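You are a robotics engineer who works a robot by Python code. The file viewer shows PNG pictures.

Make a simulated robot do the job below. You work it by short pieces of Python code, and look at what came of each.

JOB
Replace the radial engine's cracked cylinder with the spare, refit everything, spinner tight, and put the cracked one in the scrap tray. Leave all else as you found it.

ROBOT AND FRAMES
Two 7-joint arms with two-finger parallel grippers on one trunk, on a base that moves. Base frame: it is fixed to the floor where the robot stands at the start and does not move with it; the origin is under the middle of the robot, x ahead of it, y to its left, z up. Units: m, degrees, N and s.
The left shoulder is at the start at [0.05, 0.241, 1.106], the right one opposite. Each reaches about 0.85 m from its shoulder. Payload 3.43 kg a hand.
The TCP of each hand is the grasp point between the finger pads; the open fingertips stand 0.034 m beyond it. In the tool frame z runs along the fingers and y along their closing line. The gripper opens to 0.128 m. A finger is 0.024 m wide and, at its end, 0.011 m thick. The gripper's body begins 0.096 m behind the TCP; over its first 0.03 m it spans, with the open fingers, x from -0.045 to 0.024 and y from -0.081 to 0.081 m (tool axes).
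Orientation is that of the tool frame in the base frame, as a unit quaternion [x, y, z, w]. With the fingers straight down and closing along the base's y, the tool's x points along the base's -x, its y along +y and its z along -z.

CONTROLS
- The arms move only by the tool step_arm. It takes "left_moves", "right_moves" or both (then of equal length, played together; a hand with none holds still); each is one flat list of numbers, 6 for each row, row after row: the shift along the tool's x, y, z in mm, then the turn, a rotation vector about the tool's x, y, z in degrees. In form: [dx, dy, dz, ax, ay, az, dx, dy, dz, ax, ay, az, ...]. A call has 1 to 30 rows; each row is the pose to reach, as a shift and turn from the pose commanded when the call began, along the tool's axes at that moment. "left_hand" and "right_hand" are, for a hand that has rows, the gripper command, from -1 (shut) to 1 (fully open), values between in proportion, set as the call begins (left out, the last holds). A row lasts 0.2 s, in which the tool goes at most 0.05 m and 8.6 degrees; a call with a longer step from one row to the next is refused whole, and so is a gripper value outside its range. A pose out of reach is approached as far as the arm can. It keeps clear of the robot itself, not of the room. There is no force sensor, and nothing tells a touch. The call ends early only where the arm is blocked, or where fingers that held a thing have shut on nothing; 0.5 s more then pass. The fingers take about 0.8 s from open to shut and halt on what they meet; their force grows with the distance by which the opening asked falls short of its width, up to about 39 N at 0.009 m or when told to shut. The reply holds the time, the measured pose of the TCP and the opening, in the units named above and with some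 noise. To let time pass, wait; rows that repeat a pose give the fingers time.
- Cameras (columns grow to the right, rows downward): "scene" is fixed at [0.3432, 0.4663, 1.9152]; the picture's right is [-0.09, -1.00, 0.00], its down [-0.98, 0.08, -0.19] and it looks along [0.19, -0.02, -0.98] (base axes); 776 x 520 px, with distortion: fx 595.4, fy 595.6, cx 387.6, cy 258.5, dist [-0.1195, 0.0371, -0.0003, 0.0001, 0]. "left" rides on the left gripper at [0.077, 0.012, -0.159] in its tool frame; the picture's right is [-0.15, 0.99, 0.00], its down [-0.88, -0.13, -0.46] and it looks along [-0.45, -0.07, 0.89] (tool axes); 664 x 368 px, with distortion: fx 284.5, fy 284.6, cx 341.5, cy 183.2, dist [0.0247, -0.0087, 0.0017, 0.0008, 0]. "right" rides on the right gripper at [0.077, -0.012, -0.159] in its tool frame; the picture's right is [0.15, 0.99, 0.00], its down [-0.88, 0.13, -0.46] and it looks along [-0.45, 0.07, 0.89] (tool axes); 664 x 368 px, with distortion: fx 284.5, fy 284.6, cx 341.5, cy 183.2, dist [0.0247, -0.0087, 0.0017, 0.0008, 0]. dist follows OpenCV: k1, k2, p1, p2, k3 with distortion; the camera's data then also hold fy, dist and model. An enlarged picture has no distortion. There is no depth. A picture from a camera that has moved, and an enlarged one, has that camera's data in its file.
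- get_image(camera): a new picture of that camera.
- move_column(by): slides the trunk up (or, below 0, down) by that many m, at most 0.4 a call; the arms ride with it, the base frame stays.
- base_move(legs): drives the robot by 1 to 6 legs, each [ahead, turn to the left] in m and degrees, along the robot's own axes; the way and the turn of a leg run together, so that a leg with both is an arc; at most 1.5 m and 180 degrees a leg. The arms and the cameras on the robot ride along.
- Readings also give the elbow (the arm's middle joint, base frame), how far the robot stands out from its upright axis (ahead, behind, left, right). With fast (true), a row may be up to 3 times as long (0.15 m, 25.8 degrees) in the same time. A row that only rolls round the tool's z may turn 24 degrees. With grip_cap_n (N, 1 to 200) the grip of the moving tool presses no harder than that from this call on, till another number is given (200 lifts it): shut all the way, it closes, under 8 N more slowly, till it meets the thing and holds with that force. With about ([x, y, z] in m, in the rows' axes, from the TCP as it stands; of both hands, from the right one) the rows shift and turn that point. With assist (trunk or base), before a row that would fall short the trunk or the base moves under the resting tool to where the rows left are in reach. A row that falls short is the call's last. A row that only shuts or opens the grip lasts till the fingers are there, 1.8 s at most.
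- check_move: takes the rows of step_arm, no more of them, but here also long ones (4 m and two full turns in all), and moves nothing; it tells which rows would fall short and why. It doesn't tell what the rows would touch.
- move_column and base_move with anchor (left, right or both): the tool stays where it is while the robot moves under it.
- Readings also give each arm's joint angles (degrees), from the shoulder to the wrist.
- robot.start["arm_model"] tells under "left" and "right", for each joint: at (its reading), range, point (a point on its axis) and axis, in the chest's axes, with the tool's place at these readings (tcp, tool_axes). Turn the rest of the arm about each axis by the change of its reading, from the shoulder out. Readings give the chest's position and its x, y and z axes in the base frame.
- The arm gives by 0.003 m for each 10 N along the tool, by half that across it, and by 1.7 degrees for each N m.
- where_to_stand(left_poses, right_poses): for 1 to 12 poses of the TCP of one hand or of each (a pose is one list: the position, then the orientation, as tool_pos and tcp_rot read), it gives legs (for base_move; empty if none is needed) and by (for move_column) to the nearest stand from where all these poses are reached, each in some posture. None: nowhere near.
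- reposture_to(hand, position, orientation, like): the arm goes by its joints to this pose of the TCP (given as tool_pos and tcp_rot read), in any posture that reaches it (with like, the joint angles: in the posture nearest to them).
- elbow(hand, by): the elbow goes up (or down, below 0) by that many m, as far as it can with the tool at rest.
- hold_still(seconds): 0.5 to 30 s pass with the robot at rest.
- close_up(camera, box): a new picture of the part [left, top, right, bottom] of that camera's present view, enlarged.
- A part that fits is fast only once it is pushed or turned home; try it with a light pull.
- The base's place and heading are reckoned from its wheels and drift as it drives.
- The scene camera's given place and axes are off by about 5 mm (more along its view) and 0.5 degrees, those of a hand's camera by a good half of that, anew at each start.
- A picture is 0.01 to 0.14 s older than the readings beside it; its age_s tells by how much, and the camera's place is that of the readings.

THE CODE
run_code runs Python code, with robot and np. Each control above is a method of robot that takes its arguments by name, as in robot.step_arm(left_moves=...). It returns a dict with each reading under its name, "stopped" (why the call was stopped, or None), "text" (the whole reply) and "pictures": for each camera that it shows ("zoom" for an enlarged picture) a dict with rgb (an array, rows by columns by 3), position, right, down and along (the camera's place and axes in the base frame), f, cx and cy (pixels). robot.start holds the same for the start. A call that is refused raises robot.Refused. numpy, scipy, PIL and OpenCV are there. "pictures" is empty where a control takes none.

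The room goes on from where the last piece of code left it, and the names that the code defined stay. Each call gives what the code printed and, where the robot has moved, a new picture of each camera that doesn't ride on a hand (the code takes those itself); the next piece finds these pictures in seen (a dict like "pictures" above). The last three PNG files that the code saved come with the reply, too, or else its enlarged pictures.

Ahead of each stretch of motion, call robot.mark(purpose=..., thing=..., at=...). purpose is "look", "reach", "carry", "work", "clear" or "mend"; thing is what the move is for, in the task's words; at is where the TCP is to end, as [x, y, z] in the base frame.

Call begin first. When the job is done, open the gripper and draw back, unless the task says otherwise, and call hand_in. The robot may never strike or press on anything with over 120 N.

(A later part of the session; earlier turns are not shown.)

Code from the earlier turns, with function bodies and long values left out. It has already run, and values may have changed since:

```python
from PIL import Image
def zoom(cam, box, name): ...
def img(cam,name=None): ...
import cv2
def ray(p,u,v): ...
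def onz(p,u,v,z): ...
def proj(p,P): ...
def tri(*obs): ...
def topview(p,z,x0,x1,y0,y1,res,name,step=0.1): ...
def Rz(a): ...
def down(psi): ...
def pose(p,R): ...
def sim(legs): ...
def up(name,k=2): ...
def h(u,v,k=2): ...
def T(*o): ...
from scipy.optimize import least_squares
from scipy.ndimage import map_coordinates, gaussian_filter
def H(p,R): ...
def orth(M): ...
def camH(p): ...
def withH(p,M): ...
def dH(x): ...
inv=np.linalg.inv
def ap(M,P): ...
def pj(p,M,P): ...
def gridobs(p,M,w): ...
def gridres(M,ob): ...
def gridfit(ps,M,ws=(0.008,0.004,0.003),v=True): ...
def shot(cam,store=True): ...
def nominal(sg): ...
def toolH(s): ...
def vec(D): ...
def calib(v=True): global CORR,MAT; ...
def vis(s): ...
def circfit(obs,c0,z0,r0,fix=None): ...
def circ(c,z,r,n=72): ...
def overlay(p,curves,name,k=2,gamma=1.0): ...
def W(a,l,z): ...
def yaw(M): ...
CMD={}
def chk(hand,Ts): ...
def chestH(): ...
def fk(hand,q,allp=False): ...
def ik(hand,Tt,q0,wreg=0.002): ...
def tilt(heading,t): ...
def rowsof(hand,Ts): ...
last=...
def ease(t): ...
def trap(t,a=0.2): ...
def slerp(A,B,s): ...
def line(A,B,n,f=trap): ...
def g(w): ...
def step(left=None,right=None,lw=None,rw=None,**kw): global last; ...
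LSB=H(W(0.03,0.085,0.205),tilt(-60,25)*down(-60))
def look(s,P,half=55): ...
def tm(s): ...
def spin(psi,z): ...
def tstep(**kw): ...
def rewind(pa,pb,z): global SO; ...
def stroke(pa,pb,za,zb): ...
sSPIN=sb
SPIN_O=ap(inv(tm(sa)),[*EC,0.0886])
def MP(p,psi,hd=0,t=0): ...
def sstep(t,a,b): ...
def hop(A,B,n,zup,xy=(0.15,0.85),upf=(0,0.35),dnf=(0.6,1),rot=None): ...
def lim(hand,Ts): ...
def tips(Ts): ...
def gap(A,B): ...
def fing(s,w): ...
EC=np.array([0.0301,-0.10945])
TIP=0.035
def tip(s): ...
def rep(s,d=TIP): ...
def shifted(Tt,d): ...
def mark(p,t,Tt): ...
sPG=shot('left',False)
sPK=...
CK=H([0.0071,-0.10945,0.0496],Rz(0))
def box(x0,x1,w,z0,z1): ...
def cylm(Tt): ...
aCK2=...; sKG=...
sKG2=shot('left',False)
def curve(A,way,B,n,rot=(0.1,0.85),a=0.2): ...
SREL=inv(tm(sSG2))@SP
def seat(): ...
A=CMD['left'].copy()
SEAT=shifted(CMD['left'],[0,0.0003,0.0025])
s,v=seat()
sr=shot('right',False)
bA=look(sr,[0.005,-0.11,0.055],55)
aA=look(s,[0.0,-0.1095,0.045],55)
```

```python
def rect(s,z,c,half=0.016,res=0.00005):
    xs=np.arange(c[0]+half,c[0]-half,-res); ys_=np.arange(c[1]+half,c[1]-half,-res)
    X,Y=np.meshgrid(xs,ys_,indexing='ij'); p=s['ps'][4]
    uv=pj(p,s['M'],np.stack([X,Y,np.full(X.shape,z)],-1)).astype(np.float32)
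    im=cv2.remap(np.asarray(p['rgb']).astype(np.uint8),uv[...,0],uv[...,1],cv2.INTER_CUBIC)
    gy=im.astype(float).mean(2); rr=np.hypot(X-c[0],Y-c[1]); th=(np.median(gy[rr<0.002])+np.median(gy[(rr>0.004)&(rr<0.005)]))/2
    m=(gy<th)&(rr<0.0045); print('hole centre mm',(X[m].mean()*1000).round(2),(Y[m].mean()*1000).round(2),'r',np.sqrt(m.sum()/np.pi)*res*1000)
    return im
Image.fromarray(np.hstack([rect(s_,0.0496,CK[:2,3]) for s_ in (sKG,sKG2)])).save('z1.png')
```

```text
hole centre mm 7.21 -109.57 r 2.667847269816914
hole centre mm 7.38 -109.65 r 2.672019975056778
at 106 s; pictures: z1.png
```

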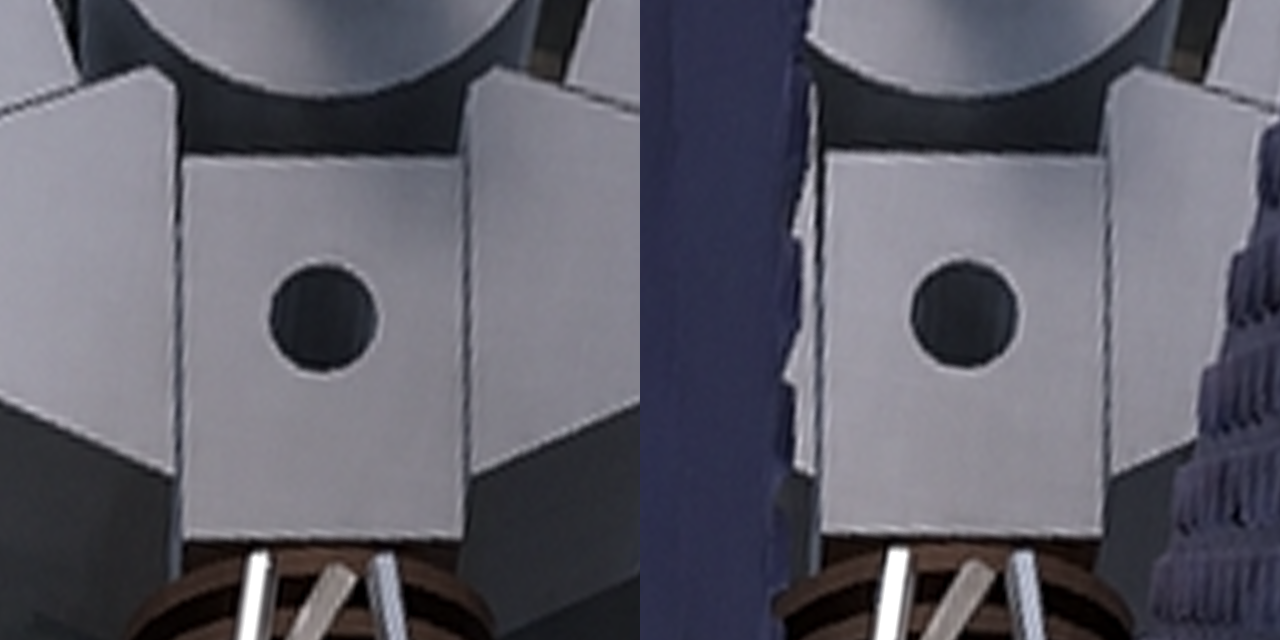

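```python
mark('work','spare cylinder',SEAT)
SEAT=shifted(SEAT,[-0.0001,0.0003,0])
step(left=[shifted(SEAT,[0,0,z]) for z in (0.005,0.012,0.0172,0.0176,0.014,0.010,0.006,0.003)]); s,v=seat()
if v[2]<5:
    SEAT=shifted(SEAT,[-v[0]/2000,-v[1]/1500,0])
    step(left=[shifted(SEAT,[0,0,z]) for z in (0.001,-0.002,-0.005,-0.0068)]); s,v=seat()
sr=shot('right',False); bA=look(sr,[0.005,-0.11,0.055],55); overlay(bA,[],'z3.png',2,0.7)
Image.fromarray(rect(s,0.0496,CK[:2,3])).save('z1.png')
```

```text
left t 107.7 pos [0.5783, 0.1908, 0.869] err mm [1.2 0.3 0. ] deg(world) [ 0.04 -0.23  0.04] w 0.0189 q [75.9, -0.1, -92.8, 94.5, 75.5, -88.3, 95.9] elbow [0.47, 0.4744, 1.1199]
grid n 276 mad mm 0.019
left cam delta mm [-0.4743 -0.235   0.3282] deg [ 0.1008 -0.0367 -0.025 ]
spare vs seat [-0.2   0.05  2.94 -0.01 -0.12 -0.01]
left t 108.7 pos [0.5783, 0.1907, 0.8674] err mm [1.1 0.2 8.2] deg(world) [ 0.04 -0.23  0.04] w 0.0189 q [75.5, -0.1, -93.0, 94.1, 75.2, -88.1, 95.7] elbow [0.4746, 0.4738, 1.1181]
grid n 271 mad mm 0.019
left cam delta mm [0.7541 0.1512 0.5656] deg [ 0.0391 -0.1167 -0.0099]
spare vs seat [-0.17  0.13  0.08 -0.02 -0.11  0.01]
grid n 367 mad mm 0.018
right cam delta mm [-0.5944 -0.7292 -0.1534] deg [0.0048 0.0384 0.0715]
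hole centre mm 6.9 -109.3 r 2.672764415484411
at 109 s; pictures: scene, z3.png, z1.png
```

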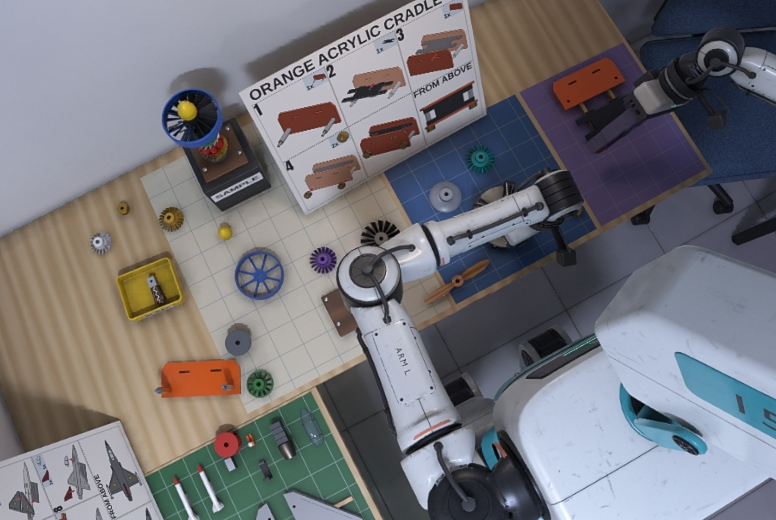

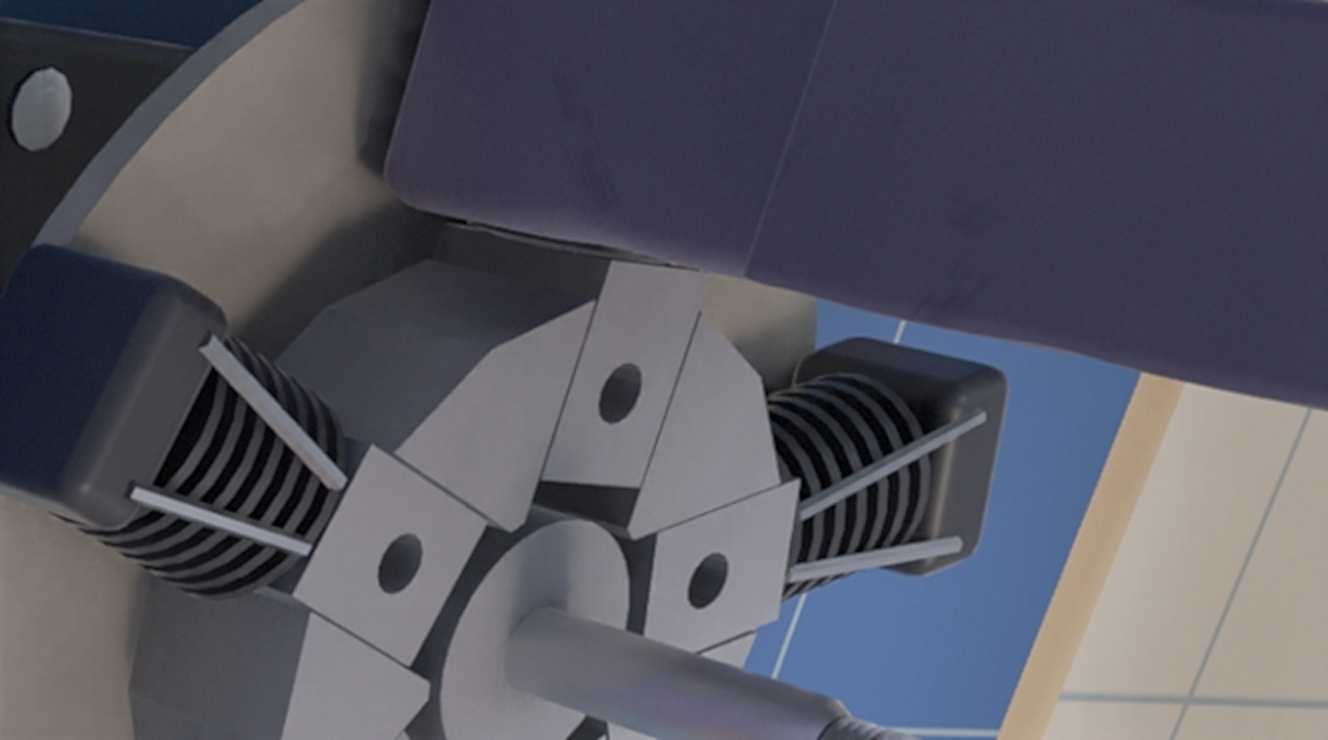

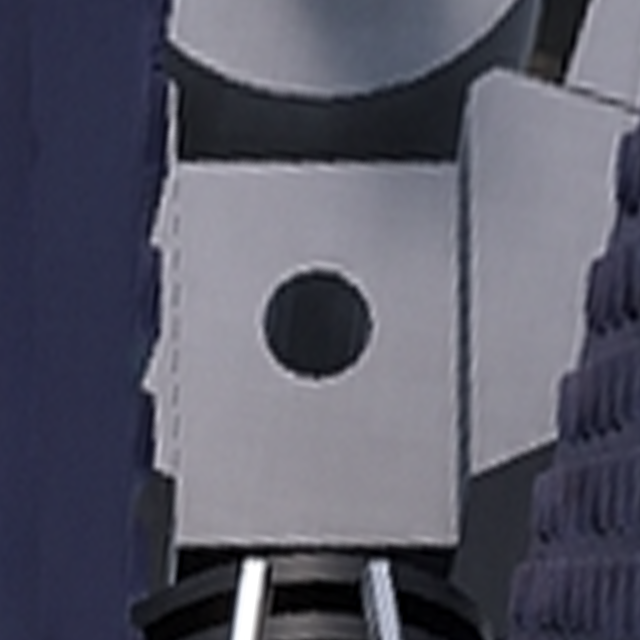

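```python
cc=onz(aCK2,329.5,202,0.0202); print('cover',cc)
REL=shifted(SEAT,[0,0,-0.0008])
mark('clear','spare cylinder',REL)
step(left=[REL]); step(left=[REL],lw=0.038)
s=shot('left',False); rep(s); rect(s,0.0496,CK[:2,3])
CG2=MP([cc[0]+0.0002,cc[1]-0.0002,0.0114+TIP],-25)
TL=hop(REL,CG2,15,W(0,0,0.108+TIP)[2],xy=(0.24,0.8),upf=(0,0.36),dnf=(0.58,1))
print(lim('left',TL)); print(tips(TL).round(3))
mark('reach','front cover',CG2); step(left=TL)
sC2=shot('left',False); rep(sC2)
a=look(sC2,[*cc[:2],0.015]); overlay(a,[circ(cc,0.0202,0.0042),circ(cc,0.0202,0.0115)],'z1.png',1,0.8)
sr=shot('right',False); bA=look(sr,[0.0,-0.11,0.05],80); overlay(bA,[],'z2.png',2,0.7)
```

```text
cover [ 0.1222 -0.0335  0.0202]
left t 109.2 pos [0.5784, 0.1906, 0.8674] err mm [1.2 0.1 2.2] deg(world) [ 0.02 -0.12  0.04] w 0.0189 q [75.5, -0.1, -92.9, 94.2, 75.3, -88.2, 95.7] elbow [0.4746, 0.4738, 1.1181]
left t 110.0 pos [0.5779, 0.1903, 0.8651] err mm [ 0.7 -0.2 -0.1] deg(world) [ 0.02 -0.12  0.04] w 0.0382 q [75.4, -0.1, -93.0, 94.2, 75.1, -88.1, 95.7] elbow [0.4698, 0.4709, 1.1148]
grid n 258 mad mm 0.019
left cam delta mm [-0.8157  0.0637  0.6067] deg [ 0.0727 -0.0099  0.0394]
left tip(mat) mm [ -18.31 -109.19   31.79] lean [-0.03 -0.04] yaw(mat) 0.19 | cmd tip [ -17.6  -109.61   30.82]
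hole centre mm 6.94 -109.36 r 2.6739550890774884
(np.float64(28.2), np.float64(3.7))
[[-0.018 -0.11   0.039]
 [-0.018 -0.11   0.056]
 [-0.018 -0.11   0.077]
 [-0.017 -0.109  0.096]
 [-0.007 -0.104  0.108]
 [ 0.01  -0.095  0.109]
 [ 0.033 -0.082  0.109]
 [ 0.057 -0.069  0.109]
 [ 0.082 -0.056  0.108]
 [ 0.102 -0.045  0.098]
 [ 0.117 -0.037  0.08 ]
 [ 0.122 -0.034  0.057]
 [ 0.122 -0.034  0.035]
 [ 0.122 -0.034  0.019]
 [ 0.122 -0.034  0.012]]
left t 113.6 pos [0.6778, 0.3137, 0.8454] err mm [ 0.2 -0.4 -0.4] deg(world) [-0.12 -0.24  0.02] w 0.0382 q [75.6, 8.3, -90.8, 75.0, 76.9, -83.5, 43.0] elbow [0.4571, 0.5127, 1.119]
grid n 292 mad mm 0.013
left cam delta mm [ 0.0114 -0.438   0.6345] deg [ 0.0757  0.0841 -0.0544]
left tip(mat) mm [120.83 -33.23  11.85] lean [-0.02 -0.13] yaw(mat) -25.07 | cmd tip [122.4  -33.74  11.4 ]
grid n 370 mad mm 0.021
right cam delta mm [-0.7864  0.2312  0.9433] deg [-0.042   0.0676  0.0281]
at 114 s; pictures: scene, z1.png, z2.png
```

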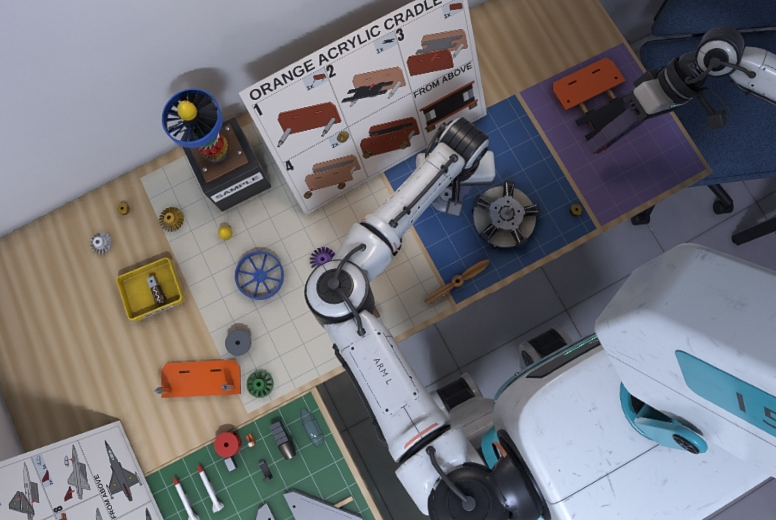

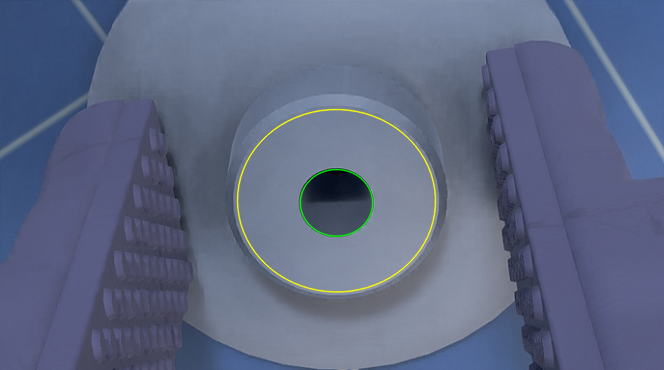

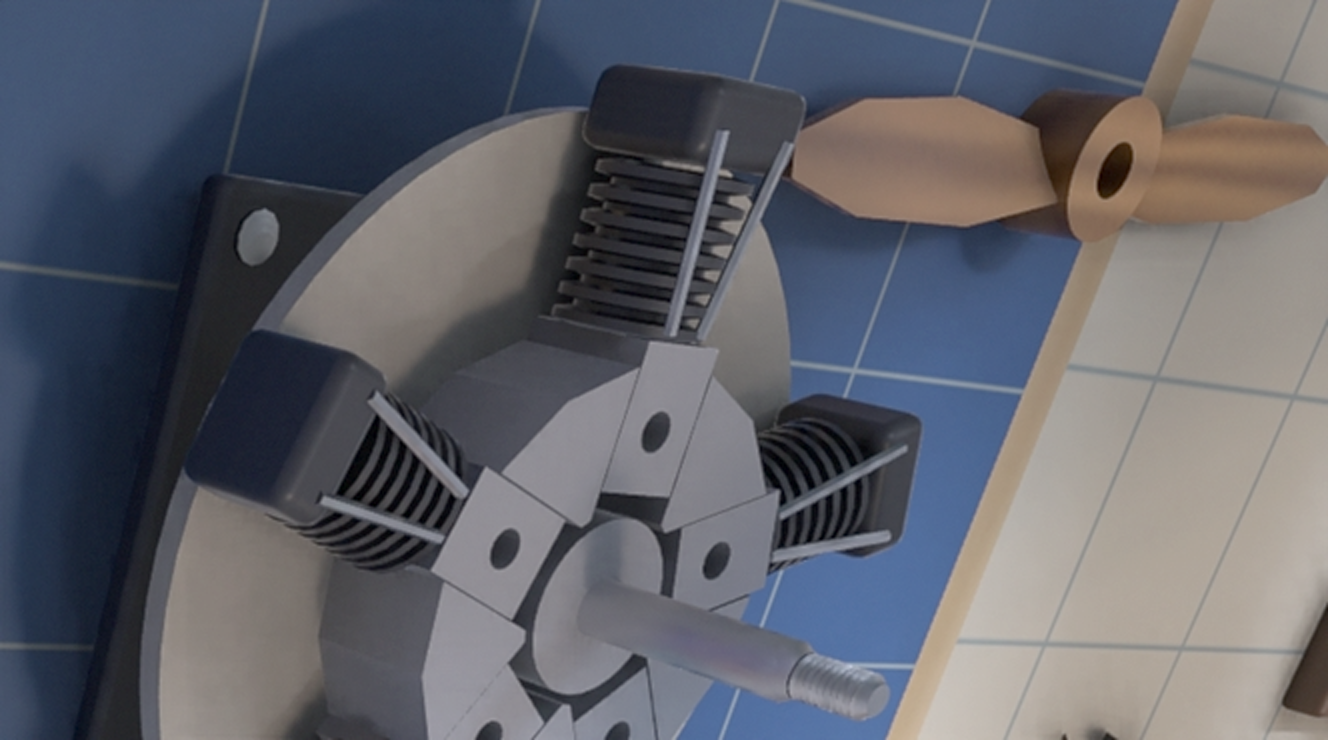

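```python
step(left=[CG2],lw=0)
sC3=shot('left',False); rep(sC3)
def bore(s,c,z,r=0.00425):
    p=look(s,[c[0],c[1],z]); gy=gaussian_filter(np.asarray(p['rgb']).astype(float).mean(2),0.8); c=np.array(c[:2],float)
    for it in range(2):
        th=np.linspace(0,2*np.pi,60,endpoint=False); rr=np.linspace(r-0.0012,r+0.0012,49)
        P=np.stack([c[0]+np.cos(th)[:,None]*rr,c[1]+np.sin(th)[:,None]*rr,np.full((60,49),z)],-1); uv=pj(p,s['M'],P)
        pr=map_coordinates(gy,[uv[...,1],uv[...,0]],order=1); k=np.argmax(np.abs(pr[:,4:]-pr[:,:-4]),1)+2; E_=P[np.arange(60),k,:2]
        f=least_squares(lambda x:(np.linalg.norm(E_-x[:2],axis=1)-x[2])*1000,[*c,r],loss='cauchy',f_scale=0.08,x_scale=1e-3); c=f.x[:2]
    print('bore',f.x*1000,np.median(np.abs(f.fun))); return c,p
cb,p=bore(sC3,cc,0.0202)
CREL=inv(tm(sC3))@H([*cb,-0.0004],Rz(25)); CS=H([*EC,0.0496],Rz(0))
def cseat(REL_,S_):
    s=shot('left',False); v=vec(inv(S_)@tm(s)@REL_); print('vs seat',v.round(2)); return s,v
if 0.021<last['left_width']<0.028:
    tt=ap(CS@inv(CREL),[0,0,TIP]); print('tip target',tt)
    CAB=MP([tt[0]+0.0006,tt[1]-0.0004,tt[2]+0.0485+TIP],-50)
    TL=hop(CG2,CAB,14,CAB[2,3]+0.008,xy=(0.25,0.88),upf=(0,0.5),dnf=(0.75,1))
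    print(lim('left',TL)); print(tips(TL).round(3))
    mark('carry','front cover',CAB); step(left=TL)
    s,v=cseat(CREL,CS); sr=shot('right',False); Tc=tm(s)@CREL
    cv=[ap(Tc,circ([0,0],0,0.0315)),ap(Tc,circ([0,0],0.0206,0.00425))]
    overlay(look(s,[*EC,0.115]),cv,'z1.png',1,0.8); overlay(look(sr,[*EC,0.09],70),cv,'z2.png',2,0.7)
```

```text
left t 114.4 pos [0.6778, 0.3138, 0.8453] err mm [ 0.2 -0.3 -0.5] deg(world) [-0.12 -0.24  0.02] w 0.0246 q [75.6, 8.3, -90.8, 75.0, 76.9, -83.5, 43.1] elbow [0.4571, 0.5127, 1.119]
grid n 288 mad mm 0.013
left cam delta mm [-0.0752 -0.4719  0.5984] deg [ 0.0642  0.0945 -0.0525]
left tip(mat) mm [120.69 -33.22  11.78] lean [-0.01 -0.13] yaw(mat) -25.06 | cmd tip [122.4  -33.74  11.4 ]
bore [122.0506 -33.7918   4.3376] 0.014434585425140024
tip target [ 0.0291 -0.1084  0.0618]
(np.float64(22.8), np.float64(3.5))
[[ 0.122 -0.034  0.018]
 [ 0.122 -0.034  0.034]
 [ 0.122 -0.034  0.054]
 [ 0.122 -0.034  0.077]
 [ 0.115 -0.04   0.098]
 [ 0.104 -0.048  0.113]
 [ 0.09  -0.06   0.119]
 [ 0.075 -0.072  0.119]
 [ 0.059 -0.085  0.119]
 [ 0.046 -0.096  0.119]
 [ 0.035 -0.104  0.119]
 [ 0.03  -0.108  0.116]
 [ 0.03  -0.109  0.113]
 [ 0.03  -0.109  0.111]]
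left t 117.4 pos [0.6221, 0.2086, 0.9445] err mm [ 1.5 -0.8 -0.1] deg(world) [-0.01 -0.01  0.11] w 0.0246 q [84.9, -0.1, -87.0, 87.8, 84.7, -92.7, 38.5] elbow [0.4812, 0.4738, 1.1687]
grid n 475 mad mm 0.030
left cam delta mm [ 0.397  -0.5523  0.1624] deg [0.0053 0.0491 0.0164]
vs seat [ 0.04  0.04 50.34  0.14 -0.07  0.25]
grid n 431 mad mm 0.020
right cam delta mm [-0.7165  0.1423  0.941 ] deg [-0.0415  0.0611  0.0252]
at 117 s; pictures: scene, z1.png, z2.png
```

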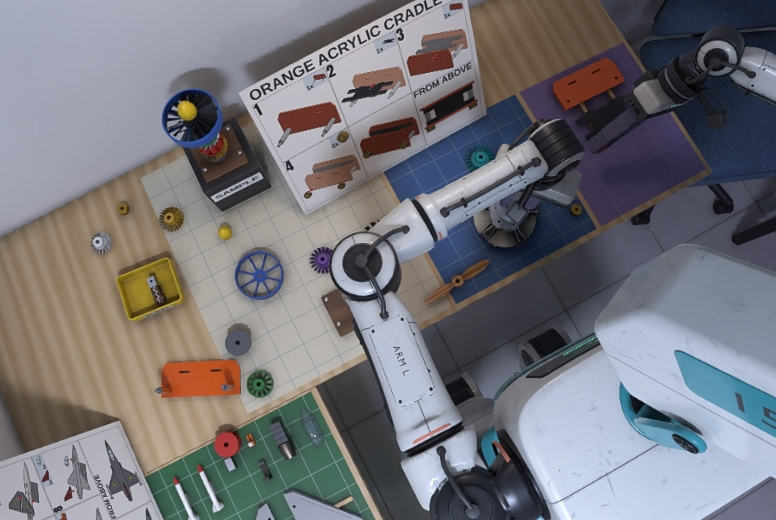

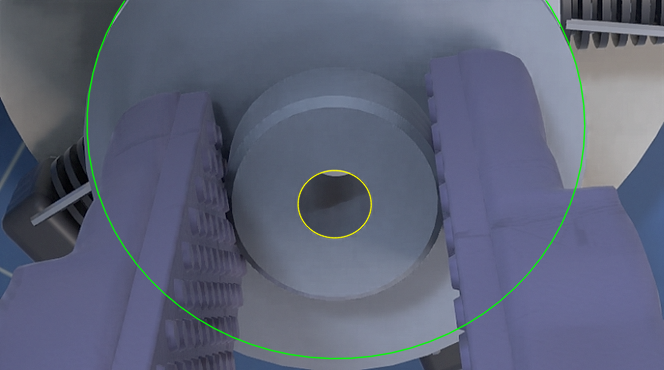

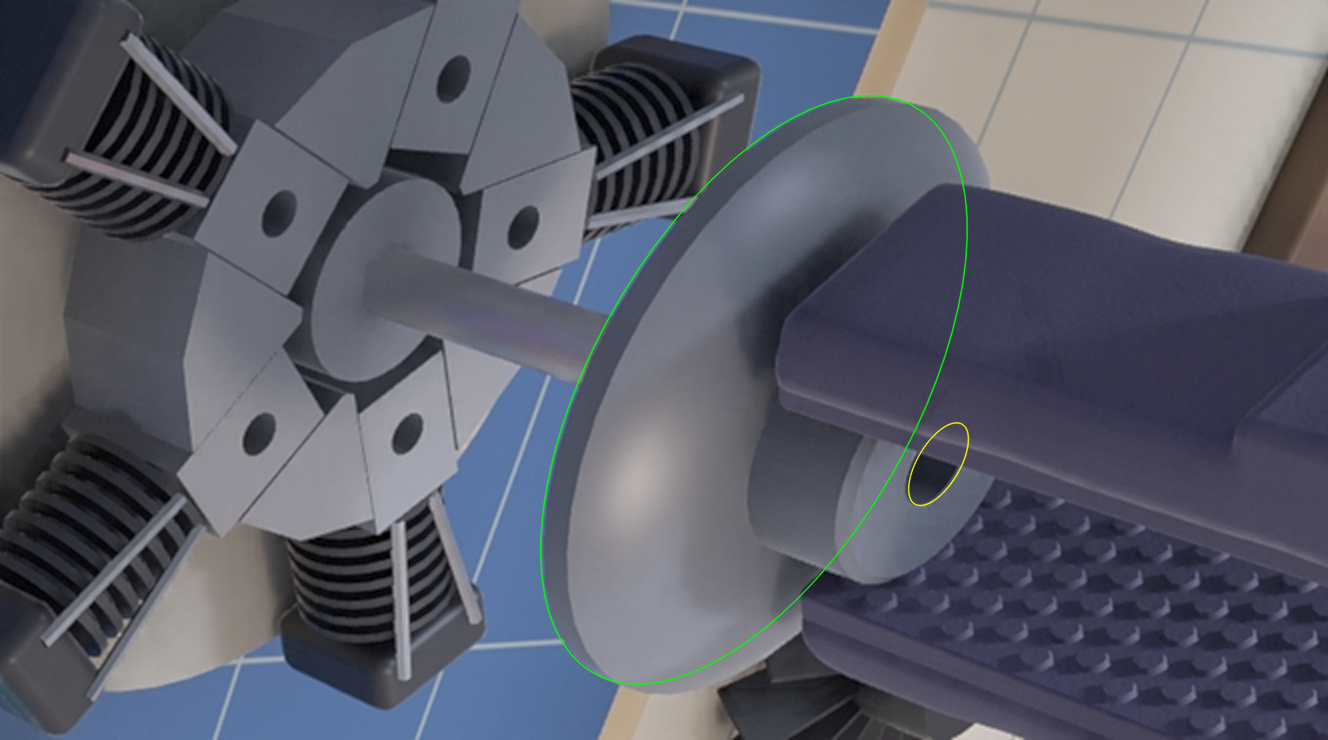

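```python
mark('work','front cover',shifted(CMD['left'],[0,0,-0.05]))
step(left=line(CMD['left'],shifted(CMD['left'],[0,0,-0.021]),6,trap)); s,v=cseat(CREL,CS)
if v[2]<31:
    CSEAT=shifted(CMD['left'],[-v[0]/2000,-v[1]/2000,-v[2]/1000])
    step(left=line(CMD['left'],shifted(CSEAT,[0,0,-0.0045]),8,ease)); s,v=cseat(CREL,CS)
sr=shot('right',False); Tc=tm(s)@CREL
cv=[ap(Tc,circ([0,0],0,0.0315)),ap(Tc,circ([0,0],0.0206,0.00425))]
overlay(look(s,[*EC,0.065]),cv,'z1.png',1,0.8); overlay(look(sr,[*EC,0.07],55),[],'z2.png',2,0.7)
```

```text
left t 119.1 pos [0.622, 0.2107, 0.9244] err mm [1.4 1.3 0.8] deg(world) [-0.01 -0.01  0.25] w 0.0246 q [82.8, 0.0, -88.7, 87.4, 82.7, -90.9, 38.2] elbow [0.4806, 0.4751, 1.1573]
grid n 459 mad mm 0.028
left cam delta mm [ 1.1686 -0.3959 -0.4128] deg [-0.0779 -0.0196  0.1093]
vs seat [ 0.39  0.27 28.83  0.12 -0.04  0.3 ]
left t 120.8 pos [0.6202, 0.2095, 0.8951] err mm [-0.3  0.3  4.8] deg(world) [-0.03 -0.12  0.11] w 0.0246 q [80.0, -0.1, -90.8, 86.6, 80.0, -88.6, 37.8] elbow [0.4765, 0.4746, 1.1415]
grid n 393 mad mm 0.026
left cam delta mm [-0.     -0.5828 -0.2254] deg [0.0311 0.0259 0.0068]
vs seat [-0.2   0.13 -0.02  0.06 -0.1   0.27]
grid n 428 mad mm 0.020
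right cam delta mm [-0.7876  0.2334  0.8744] deg [-0.0456  0.0592  0.0274]
at 121 s; pictures: scene, z1.png, z2.png
```

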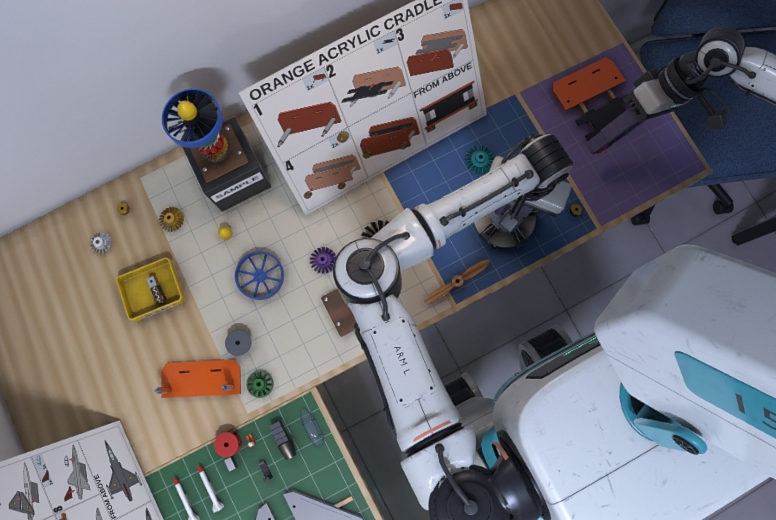

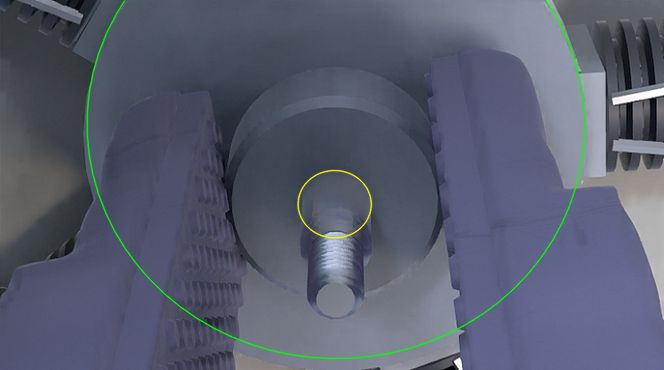

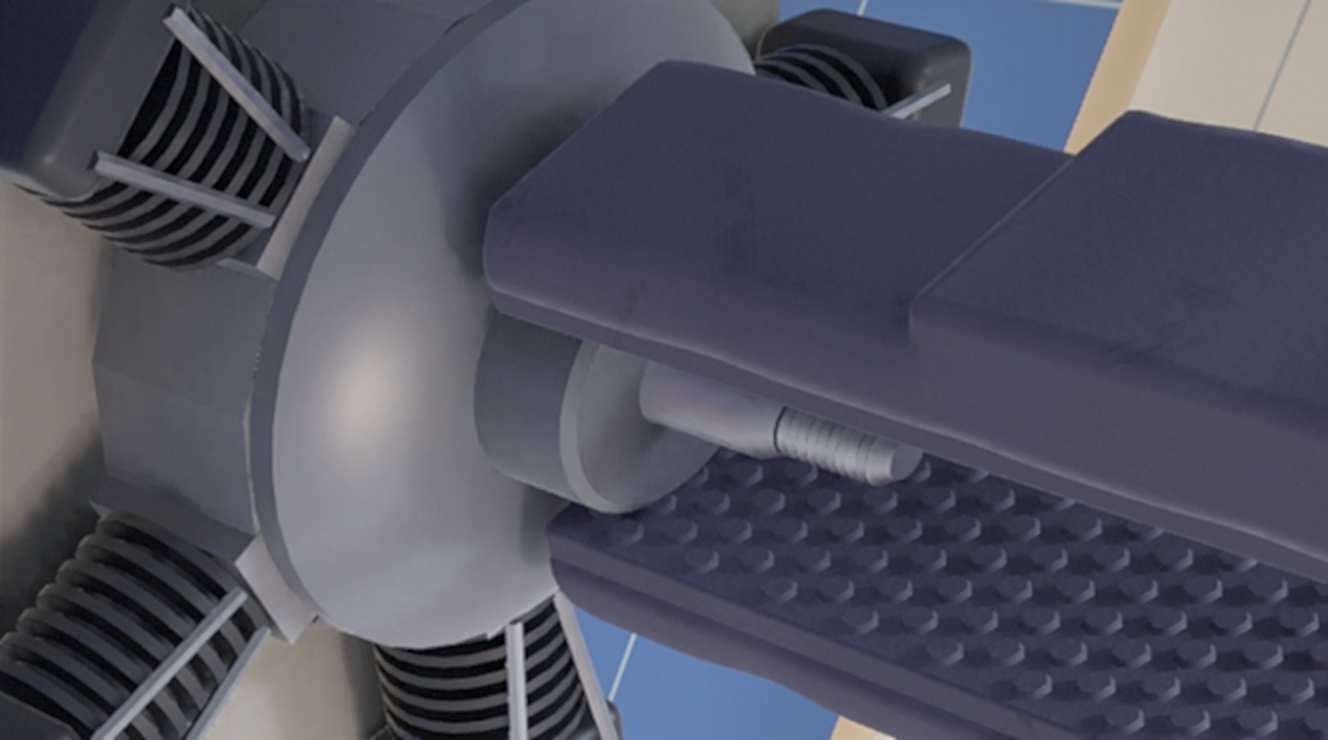

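```python
REL=shifted(CSEAT,[0,0,-0.0002]); mark('clear','front cover',REL)
step(left=[REL]); step(left=[REL],lw=0.038)
pc=ap(tm(sPK)@inv(tm(sPG)),[*EC,0.084]); print(pc)
PG2=MP([pc[0],pc[1]-0.0006,0.0012+TIP],-85)
TL=hop(REL,PG2,14,W(0,0,0.108+TIP)[2],xy=(0.18,0.78),upf=(0,0.3),dnf=(0.5,1))
print(lim('left',TL)); print(tips(TL).round(3))
mark('reach','propeller',PG2); step(left=TL)
sP2=shot('left',False); rep(sP2); pb,p=bore(sP2,pc,0.0137); overlay(p,[circ(pb,0.0137,0.0042),circ(pb,0.0137,0.011)],'z1.png',1,0.8)
```

```text
left t 121.3 pos [0.6202, 0.2096, 0.8951] err mm [-0.3  0.4  0.5] deg(world) [-0.03 -0.12  0.11] w 0.0246 q [80.0, -0.1, -90.7, 86.7, 80.0, -88.6, 37.8] elbow [0.4765, 0.4746, 1.1415]
left t 122.1 pos [0.6201, 0.2096, 0.895] err mm [-0.4  0.4  0.4] deg(world) [-0.03 -0.12  0.25] w 0.0386 q [80.0, -0.1, -90.7, 86.7, 80.0, -88.7, 37.8] elbow [0.4765, 0.4746, 1.1415]
[-0.0362  0.0287  0.0146]
(np.float64(26.9), np.float64(5.2))
[[ 0.03  -0.109  0.068]
 [ 0.03  -0.109  0.083]
 [ 0.029 -0.108  0.1  ]
 [ 0.024 -0.098  0.109]
 [ 0.016 -0.08   0.109]
 [ 0.005 -0.058  0.109]
 [-0.007 -0.034  0.109]
 [-0.018 -0.01   0.103]
 [-0.027  0.01   0.088]
 [-0.034  0.024  0.067]
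 [-0.036  0.028  0.044]
 [-0.036  0.028  0.023]
 [-0.036  0.028  0.008]
 [-0.036  0.028  0.002]]
left t 125.3 pos [0.5078, 0.3119, 0.8353] err mm [ 0.4  1.2 -0.3] deg(world) [-0.22 -0.15  0.03] w 0.0386 q [74.2, 25.6, -98.5, 117.5, 70.0, -83.2, 9.9] elbow [0.4007, 0.5899, 1.1127]
grid n 179 mad mm 0.016
left cam delta mm [-0.0379 -0.8084 -0.3222] deg [-0.0639 -0.0185  0.0103]
left tip(mat) mm [-36.07  29.48   2.9 ] lean [ 0.11 -0.21] yaw(mat) -84.93 | cmd tip [-36.2   28.07   1.2 ]
bore [-35.8259  28.4439   4.345 ] 0.00502832616524479
at 125 s; pictures: scene, z1.png
```

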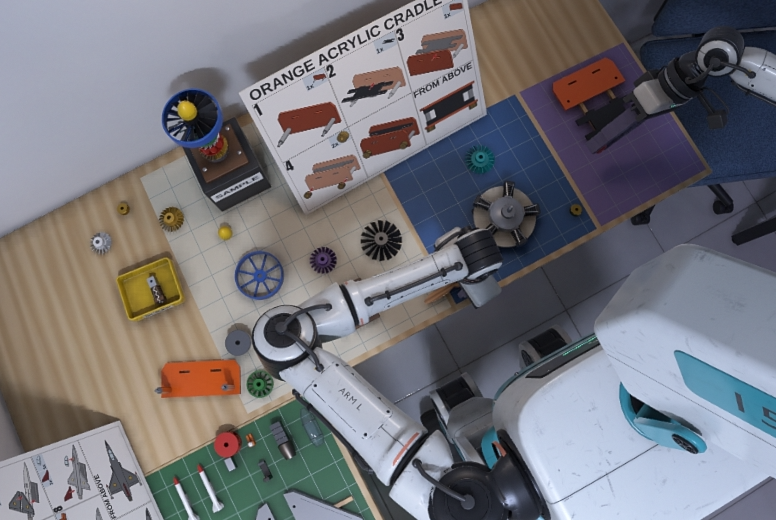

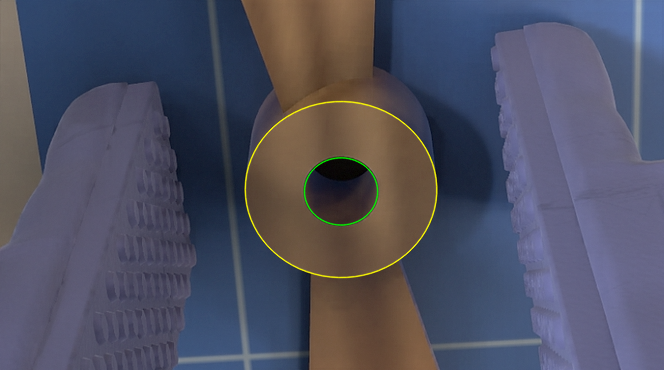

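```python
step(left=[PG2],lw=0)
sP3=shot('left',False); rep(sP3); pb,p=bore(sP3,pb,0.0137)
PREL=inv(tm(sP3))@H([*pb,-0.0004],Rz(-13)); PS=H([*EC,0.070],Rz(0))
if 0.017<last['left_width']<0.024:
    tt=ap(PS@inv(PREL),[0,0,TIP]); print('tip target',tt)
    PAB=MP([tt[0]+0.0005,tt[1]-0.0004,tt[2]+0.028+TIP],-72)
    TL=hop(PG2,PAB,14,PAB[2,3]+0.008,xy=(0.25,0.88),upf=(0,0.46),dnf=(0.75,1))
    print(lim('left',TL)); print(tips(TL).round(3))
    mark('carry','propeller',PAB); step(left=TL)
    s,v=cseat(PREL,PS); sr=shot('right',False); Tc=tm(s)@PREL
    cv=[ap(Tc,circ([0,0],0,0.011)),ap(Tc,circ([0,0],0.0141,0.00434))]
    overlay(look(s,[*EC,0.11]),cv,'z1.png',1,0.8); overlay(look(sr,[*EC,0.09],60),cv,'z2.png',2,0.7)
```

```text
left t 126.1 pos [0.5078, 0.312, 0.8353] err mm [ 0.4  1.3 -0.3] deg(world) [-0.22 -0.15  0.03] w 0.021 q [74.2, 25.6, -98.5, 117.5, 70.0, -83.2, 9.9] elbow [0.4007, 0.5899, 1.1127]
grid n 173 mad mm 0.014
left cam delta mm [-0.0826 -0.6107 -0.2568] deg [-0.0609 -0.0173  0.0087]
left tip(mat) mm [-36.08  29.39   2.83] lean [ 0.11 -0.21] yaw(mat) -84.92 | cmd tip [-36.2   28.07   1.2 ]
bore [-35.9651  28.3425   4.3426] 0.01051420304242932
tip target [ 0.0298 -0.1085  0.0732]
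(np.float64(25.6), np.float64(1.8))
[[-0.036  0.028  0.009]
 [-0.036  0.028  0.027]
 [-0.036  0.028  0.051]
 [-0.036  0.027  0.075]
 [-0.031  0.018  0.096]
 [-0.023  0.001  0.109]
 [-0.013 -0.019  0.11 ]
 [-0.002 -0.042  0.11 ]
 [ 0.009 -0.065  0.11 ]
 [ 0.019 -0.085  0.11 ]
 [ 0.026 -0.101  0.11 ]
 [ 0.03  -0.108  0.107]
 [ 0.03  -0.109  0.104]
 [ 0.03  -0.109  0.102]]
left t 129.2 pos [0.6218, 0.2095, 0.9341] err mm [ 0.6 -0.  -1.5] deg(world) [-0.01 -0.01  0.  ] w 0.021 q [84.0, -0.2, -88.1, 87.5, 83.9, -91.8, 16.1] elbow [0.479, 0.4733, 1.1644]
grid n 422 mad mm 0.025
left cam delta mm [ 0.2279 -0.1683  0.1631] deg [ 0.0518 -0.0496 -0.0376]
vs seat [-0.29 -0.05 28.62  0.31  0.09 -0.13]
grid n 425 mad mm 0.021
right cam delta mm [-0.7598  0.2137  0.9064] deg [-0.0429  0.0657  0.0253]
at 129 s; pictures: scene, z1.png, z2.png
```

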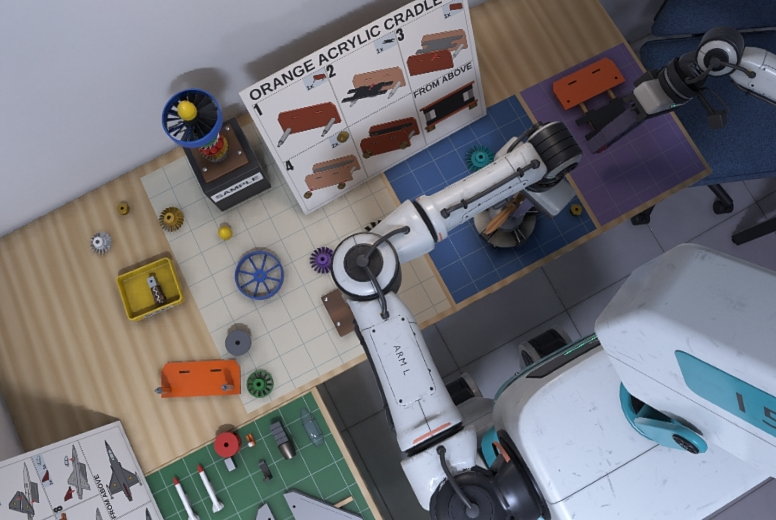

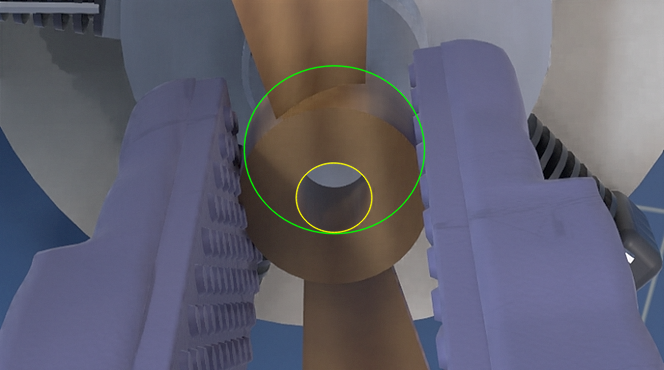

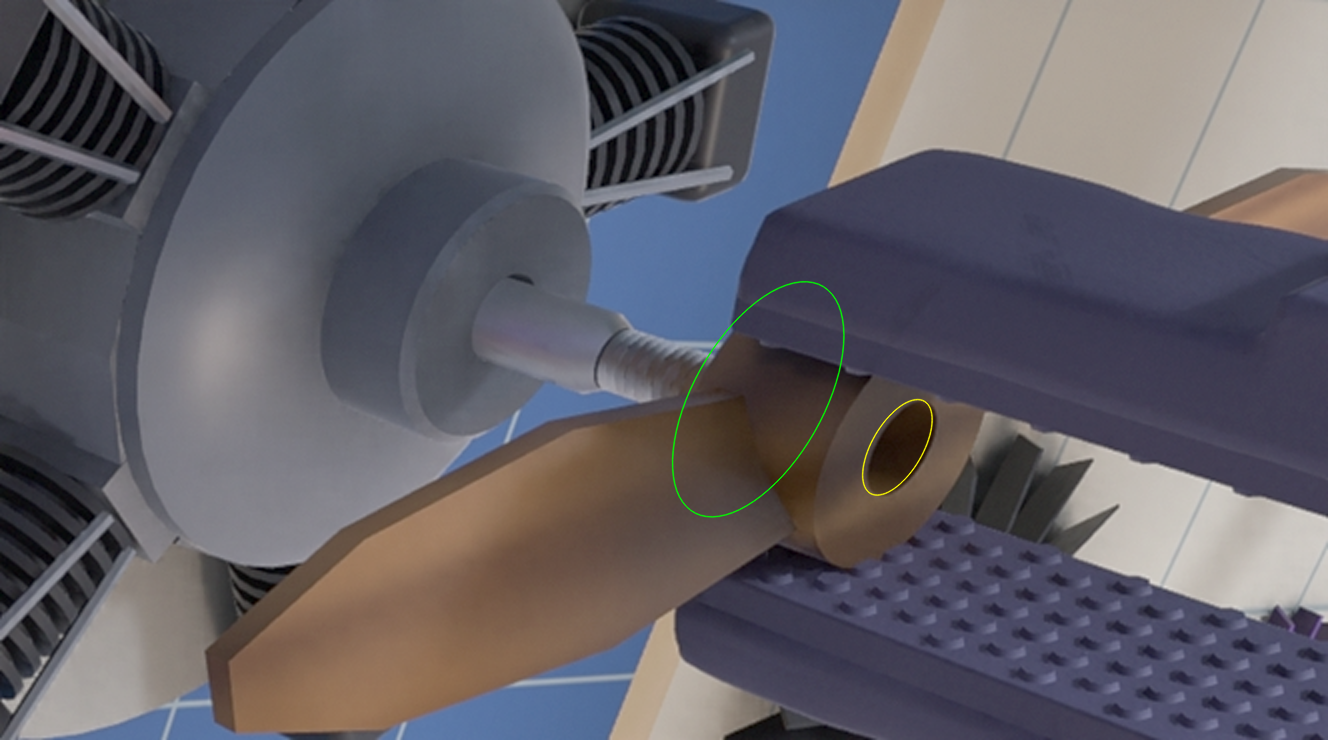

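```python
mark('work','propeller',shifted(CMD['left'],[0,0,-0.0286]))
step(left=line(CMD['left'],shifted(CMD['left'],[0.0002,0,-0.020]),6,trap)); s,v=cseat(PREL,PS)
if v[2]<10.3:
    PSEAT=shifted(CMD['left'],[-v[0]/2000,-v[1]/2000,-v[2]/1000])
    step(left=line(CMD['left'],shifted(PSEAT,[0,0,-0.004]),4,ease)); s,v=cseat(PREL,PS)
sr=shot('right',False)
cv=[circ(EC,0.0841,0.0109),circ(EC,0.0841,0.0043)]
overlay(look(s,[*EC,0.08]),cv,'z1.png',1,0.8); overlay(look(sr,[*EC,0.07],55),cv,'z2.png',2,0.7)
```

```text
left t 130.7 pos [0.6214, 0.2103, 0.9146] err mm [ 0.   0.7 -1. ] deg(world) [-0.16 -0.07  0.  ] w 0.021 q [82.1, -0.1, -89.5, 87.1, 82.1, -90.0, 15.7] elbow [0.4785, 0.4746, 1.1525]
grid n 408 mad mm 0.024
left cam delta mm [ 0.0333  0.341  -0.5932] deg [ 0.1681  0.2103 -0.0296]
vs seat [ 0.05  0.2   9.07  0.27  0.09 -0.13]
left t 131.7 pos [0.6217, 0.2101, 0.9061] err mm [0.3 0.6 3.6] deg(world) [-0.01 -0.01  0.  ] w 0.021 q [82.1, -0.3, -91.1, 86.6, 82.1, -88.5, 15.7] elbow [0.4765, 0.4743, 1.1515]
grid n 404 mad mm 0.025
left cam delta mm [ 0.9418 -0.5031  0.254 ] deg [-0.0961 -0.1146  0.0407]
vs seat [ 0.35  0.01 -0.52  0.25  0.02 -0.13]
grid n 432 mad mm 0.021
right cam delta mm [-0.8974  0.1335  0.9517] deg [-0.0393  0.0596  0.0325]
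at 132 s; pictures: scene, z1.png, z2.png
```

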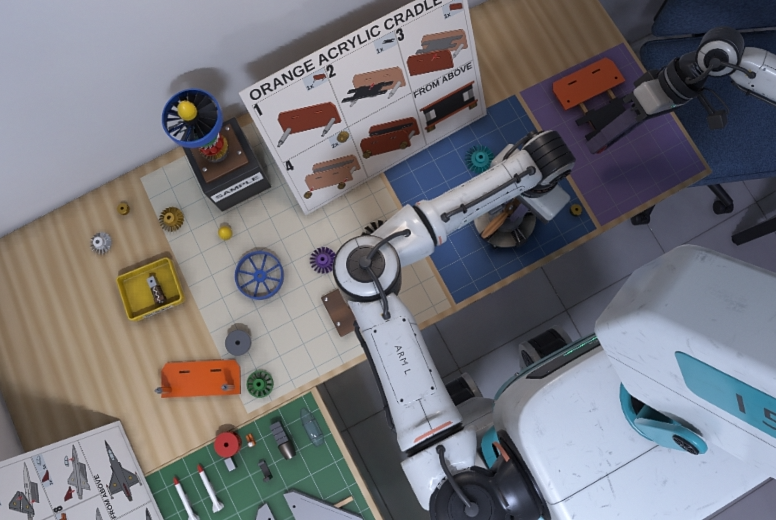

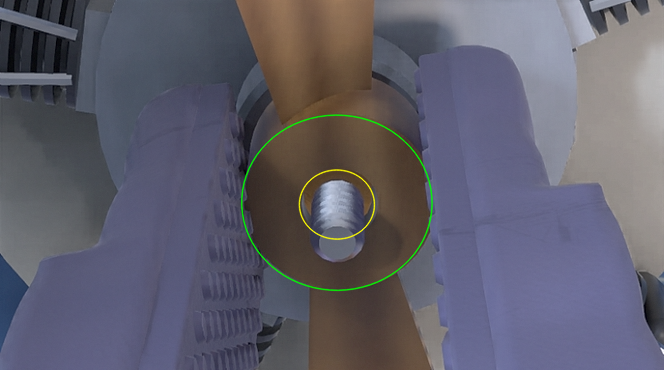

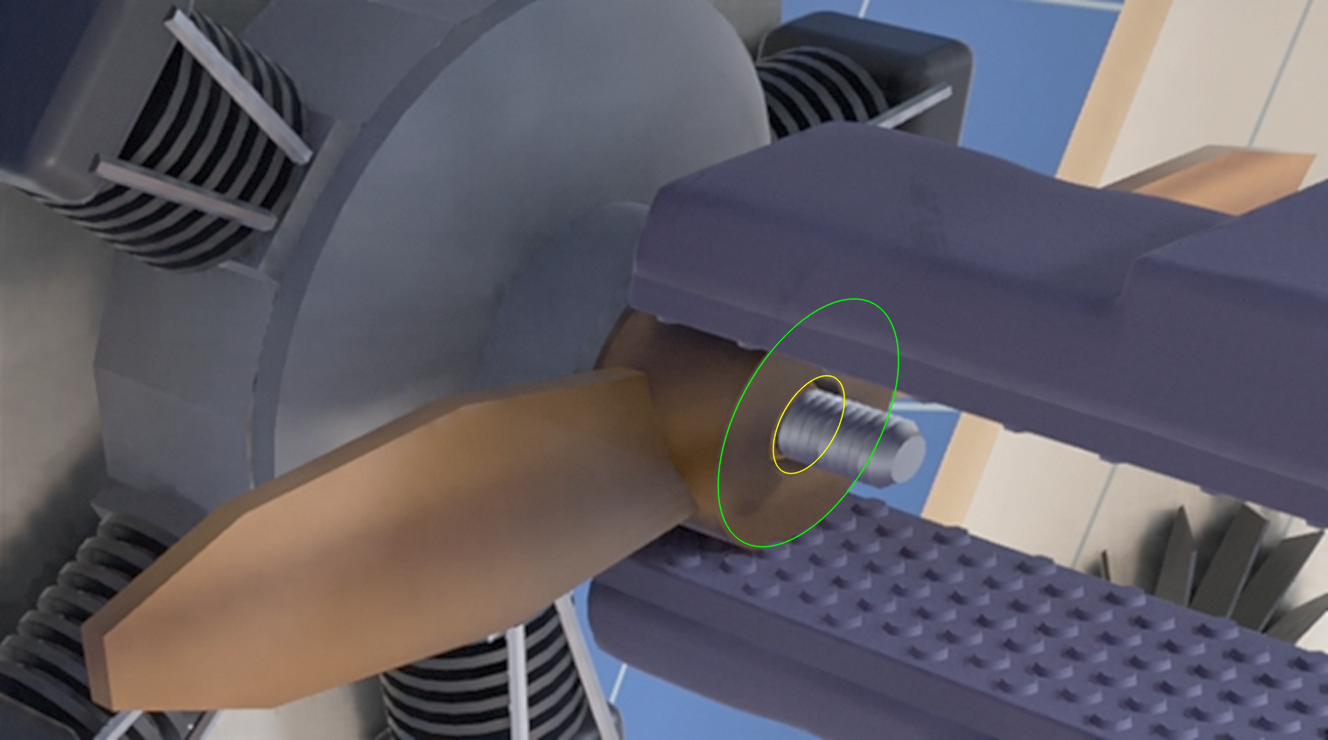

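```python
REL=shifted(PSEAT,[0,0,-0.0007])
SO=np.array([0.0007,-0.0002,0]); SAB=spin(88,0.1005+0.034-0.0007)
n=20
TL=hop(REL,LSB,n,LSB[2,3],xy=(0.12,0.62),upf=(0,0.42))
TR=hop(CMD['right'],SAB,n,SAB[2,3]+0.022,xy=(0.28,0.88),upf=(0.2,0.5),dnf=(0.78,1),rot=(0.24,0.86))
print(lim('left',TL),lim('right',TR),min(gap(a,b) for a,b in zip(TL,TR))); print(np.c_[tips(TL),tips(TR)].round(3))
c=robot.check_move(left_moves=rowsof('left',TL),right_moves=rowsof('right',TR))['text']; print(c)
if c.startswith('every'):
    mark('clear','propeller',REL)
    step(left=[REL]); step(left=[REL],lw=0.05)
    mark('carry','spinner',SAB); step(left=TL,right=TR,lw=0.06)
    s=shot('right',False); rep(s,0.034); print('spinner base',ap(tm(s),SPIN_O)*1000); sl=shot('left',False)
    Tc=tm(s)@H(SPIN_O,np.eye(3)); cv=[ap(Tc,circ([0,0],0,0.0135)),circ(EC,0.0841,0.0109)]
    overlay(look(sl,[*EC,0.09],55),cv,'z1.png',2,0.8)
    Image.fromarray(np.hstack([np.asarray(x['ps'][4]['rgb'])[:200,230:500] for x in (sSPIN,s)]).astype(np.uint8)).save('z2.png'); up('z2.png')
```

```text
(np.float64(30.7), np.float64(3.4)) (np.float64(25.9), np.float64(7.2)) 0.09159124457554406
[[ 0.03  -0.109  0.076  0.055 -0.298  0.116]
 [ 0.03  -0.109  0.087  0.055 -0.298  0.116]
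 [ 0.03  -0.107  0.102  0.055 -0.298  0.116]
 [ 0.031 -0.097  0.119  0.055 -0.298  0.116]
 [ 0.031 -0.079  0.137  0.055 -0.298  0.117]
 [ 0.031 -0.056  0.153  0.055 -0.298  0.119]
 [ 0.031 -0.03   0.166  0.053 -0.292  0.121]
 [ 0.032 -0.003  0.173  0.051 -0.28   0.122]
 [ 0.032  0.023  0.174  0.048 -0.262  0.123]
 [ 0.032  0.045  0.174  0.045 -0.242  0.124]
 [ 0.032  0.061  0.175  0.042 -0.219  0.123]
 [ 0.032  0.07   0.175  0.039 -0.195  0.123]
 [ 0.032  0.071  0.175  0.036 -0.171  0.122]
 [ 0.032  0.071  0.175  0.034 -0.15   0.122]
 [ 0.032  0.071  0.175  0.032 -0.132  0.122]
 [ 0.032  0.071  0.175  0.031 -0.118  0.121]
 [ 0.032  0.071  0.175  0.03  -0.11   0.117]
 [ 0.032  0.071  0.175  0.03  -0.109  0.109]
 [ 0.032  0.071  0.175  0.03  -0.109  0.103]
 [ 0.032  0.071  0.175  0.03  -0.109  0.1  ]]
every row is in reach
left t 132.1 pos [0.6217, 0.2101, 0.9061] err mm [0.3 0.6 0.3] deg(world) [-0.01 -0.01  0.  ] w 0.021 q [82.1, -0.3, -91.1, 86.6, 82.1, -88.6, 15.7] elbow [0.482, 0.4719, 1.1536]
left t 132.9 pos [0.6216, 0.2103, 0.9059] err mm [0.2 0.8 0.1] deg(world) [-0.01 -0.01  0.  ] w 0.0496 q [82.1, -0.3, -91.1, 86.7, 82.1, -88.6, 15.7] elbow [0.4798, 0.472, 1.1501]
left t 137.5 pos [0.5477, 0.3882, 1.0058] err mm [ 0.7 -0.4  0.1] deg(world) [ 0.15 -0.01  0.06] w 0.0598 q [78.1, 53.1, -70.9, 122.7, 94.9, -77.8, -13.6] elbow [0.2806, 0.672, 1.1569]
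right t 137.5 pos [0.622, 0.2091, 0.9326] err mm [ 0.9 -0.5 -0.6] deg(world) [ 0.24  0.08 -0.11] w 0.0248 q [96.0, 28.1, -101.3, 110.9, -88.0, 80.1, -164.0] elbow [0.6735, -0.0809, 1.22]
grid n 455 mad mm 0.035
right cam delta mm [-0.4592  1.0139 -0.5992] deg [ 0.0496 -0.0553  0.0016]
right tip(mat) mm [  30.05 -108.7   100.32] lean [-0.01  0.2 ] yaw(mat) 65.33 | cmd tip [  30.21 -108.74   99.8 ]
spinner base [  29.9095 -109.4034   99.7428]
grid n 414 mad mm 0.030
left cam delta mm [-0.1175 -1.2957  0.773 ] deg [0.036  0.1082 0.0678]
at 138 s; pictures: scene, z1.png, z2.png
```

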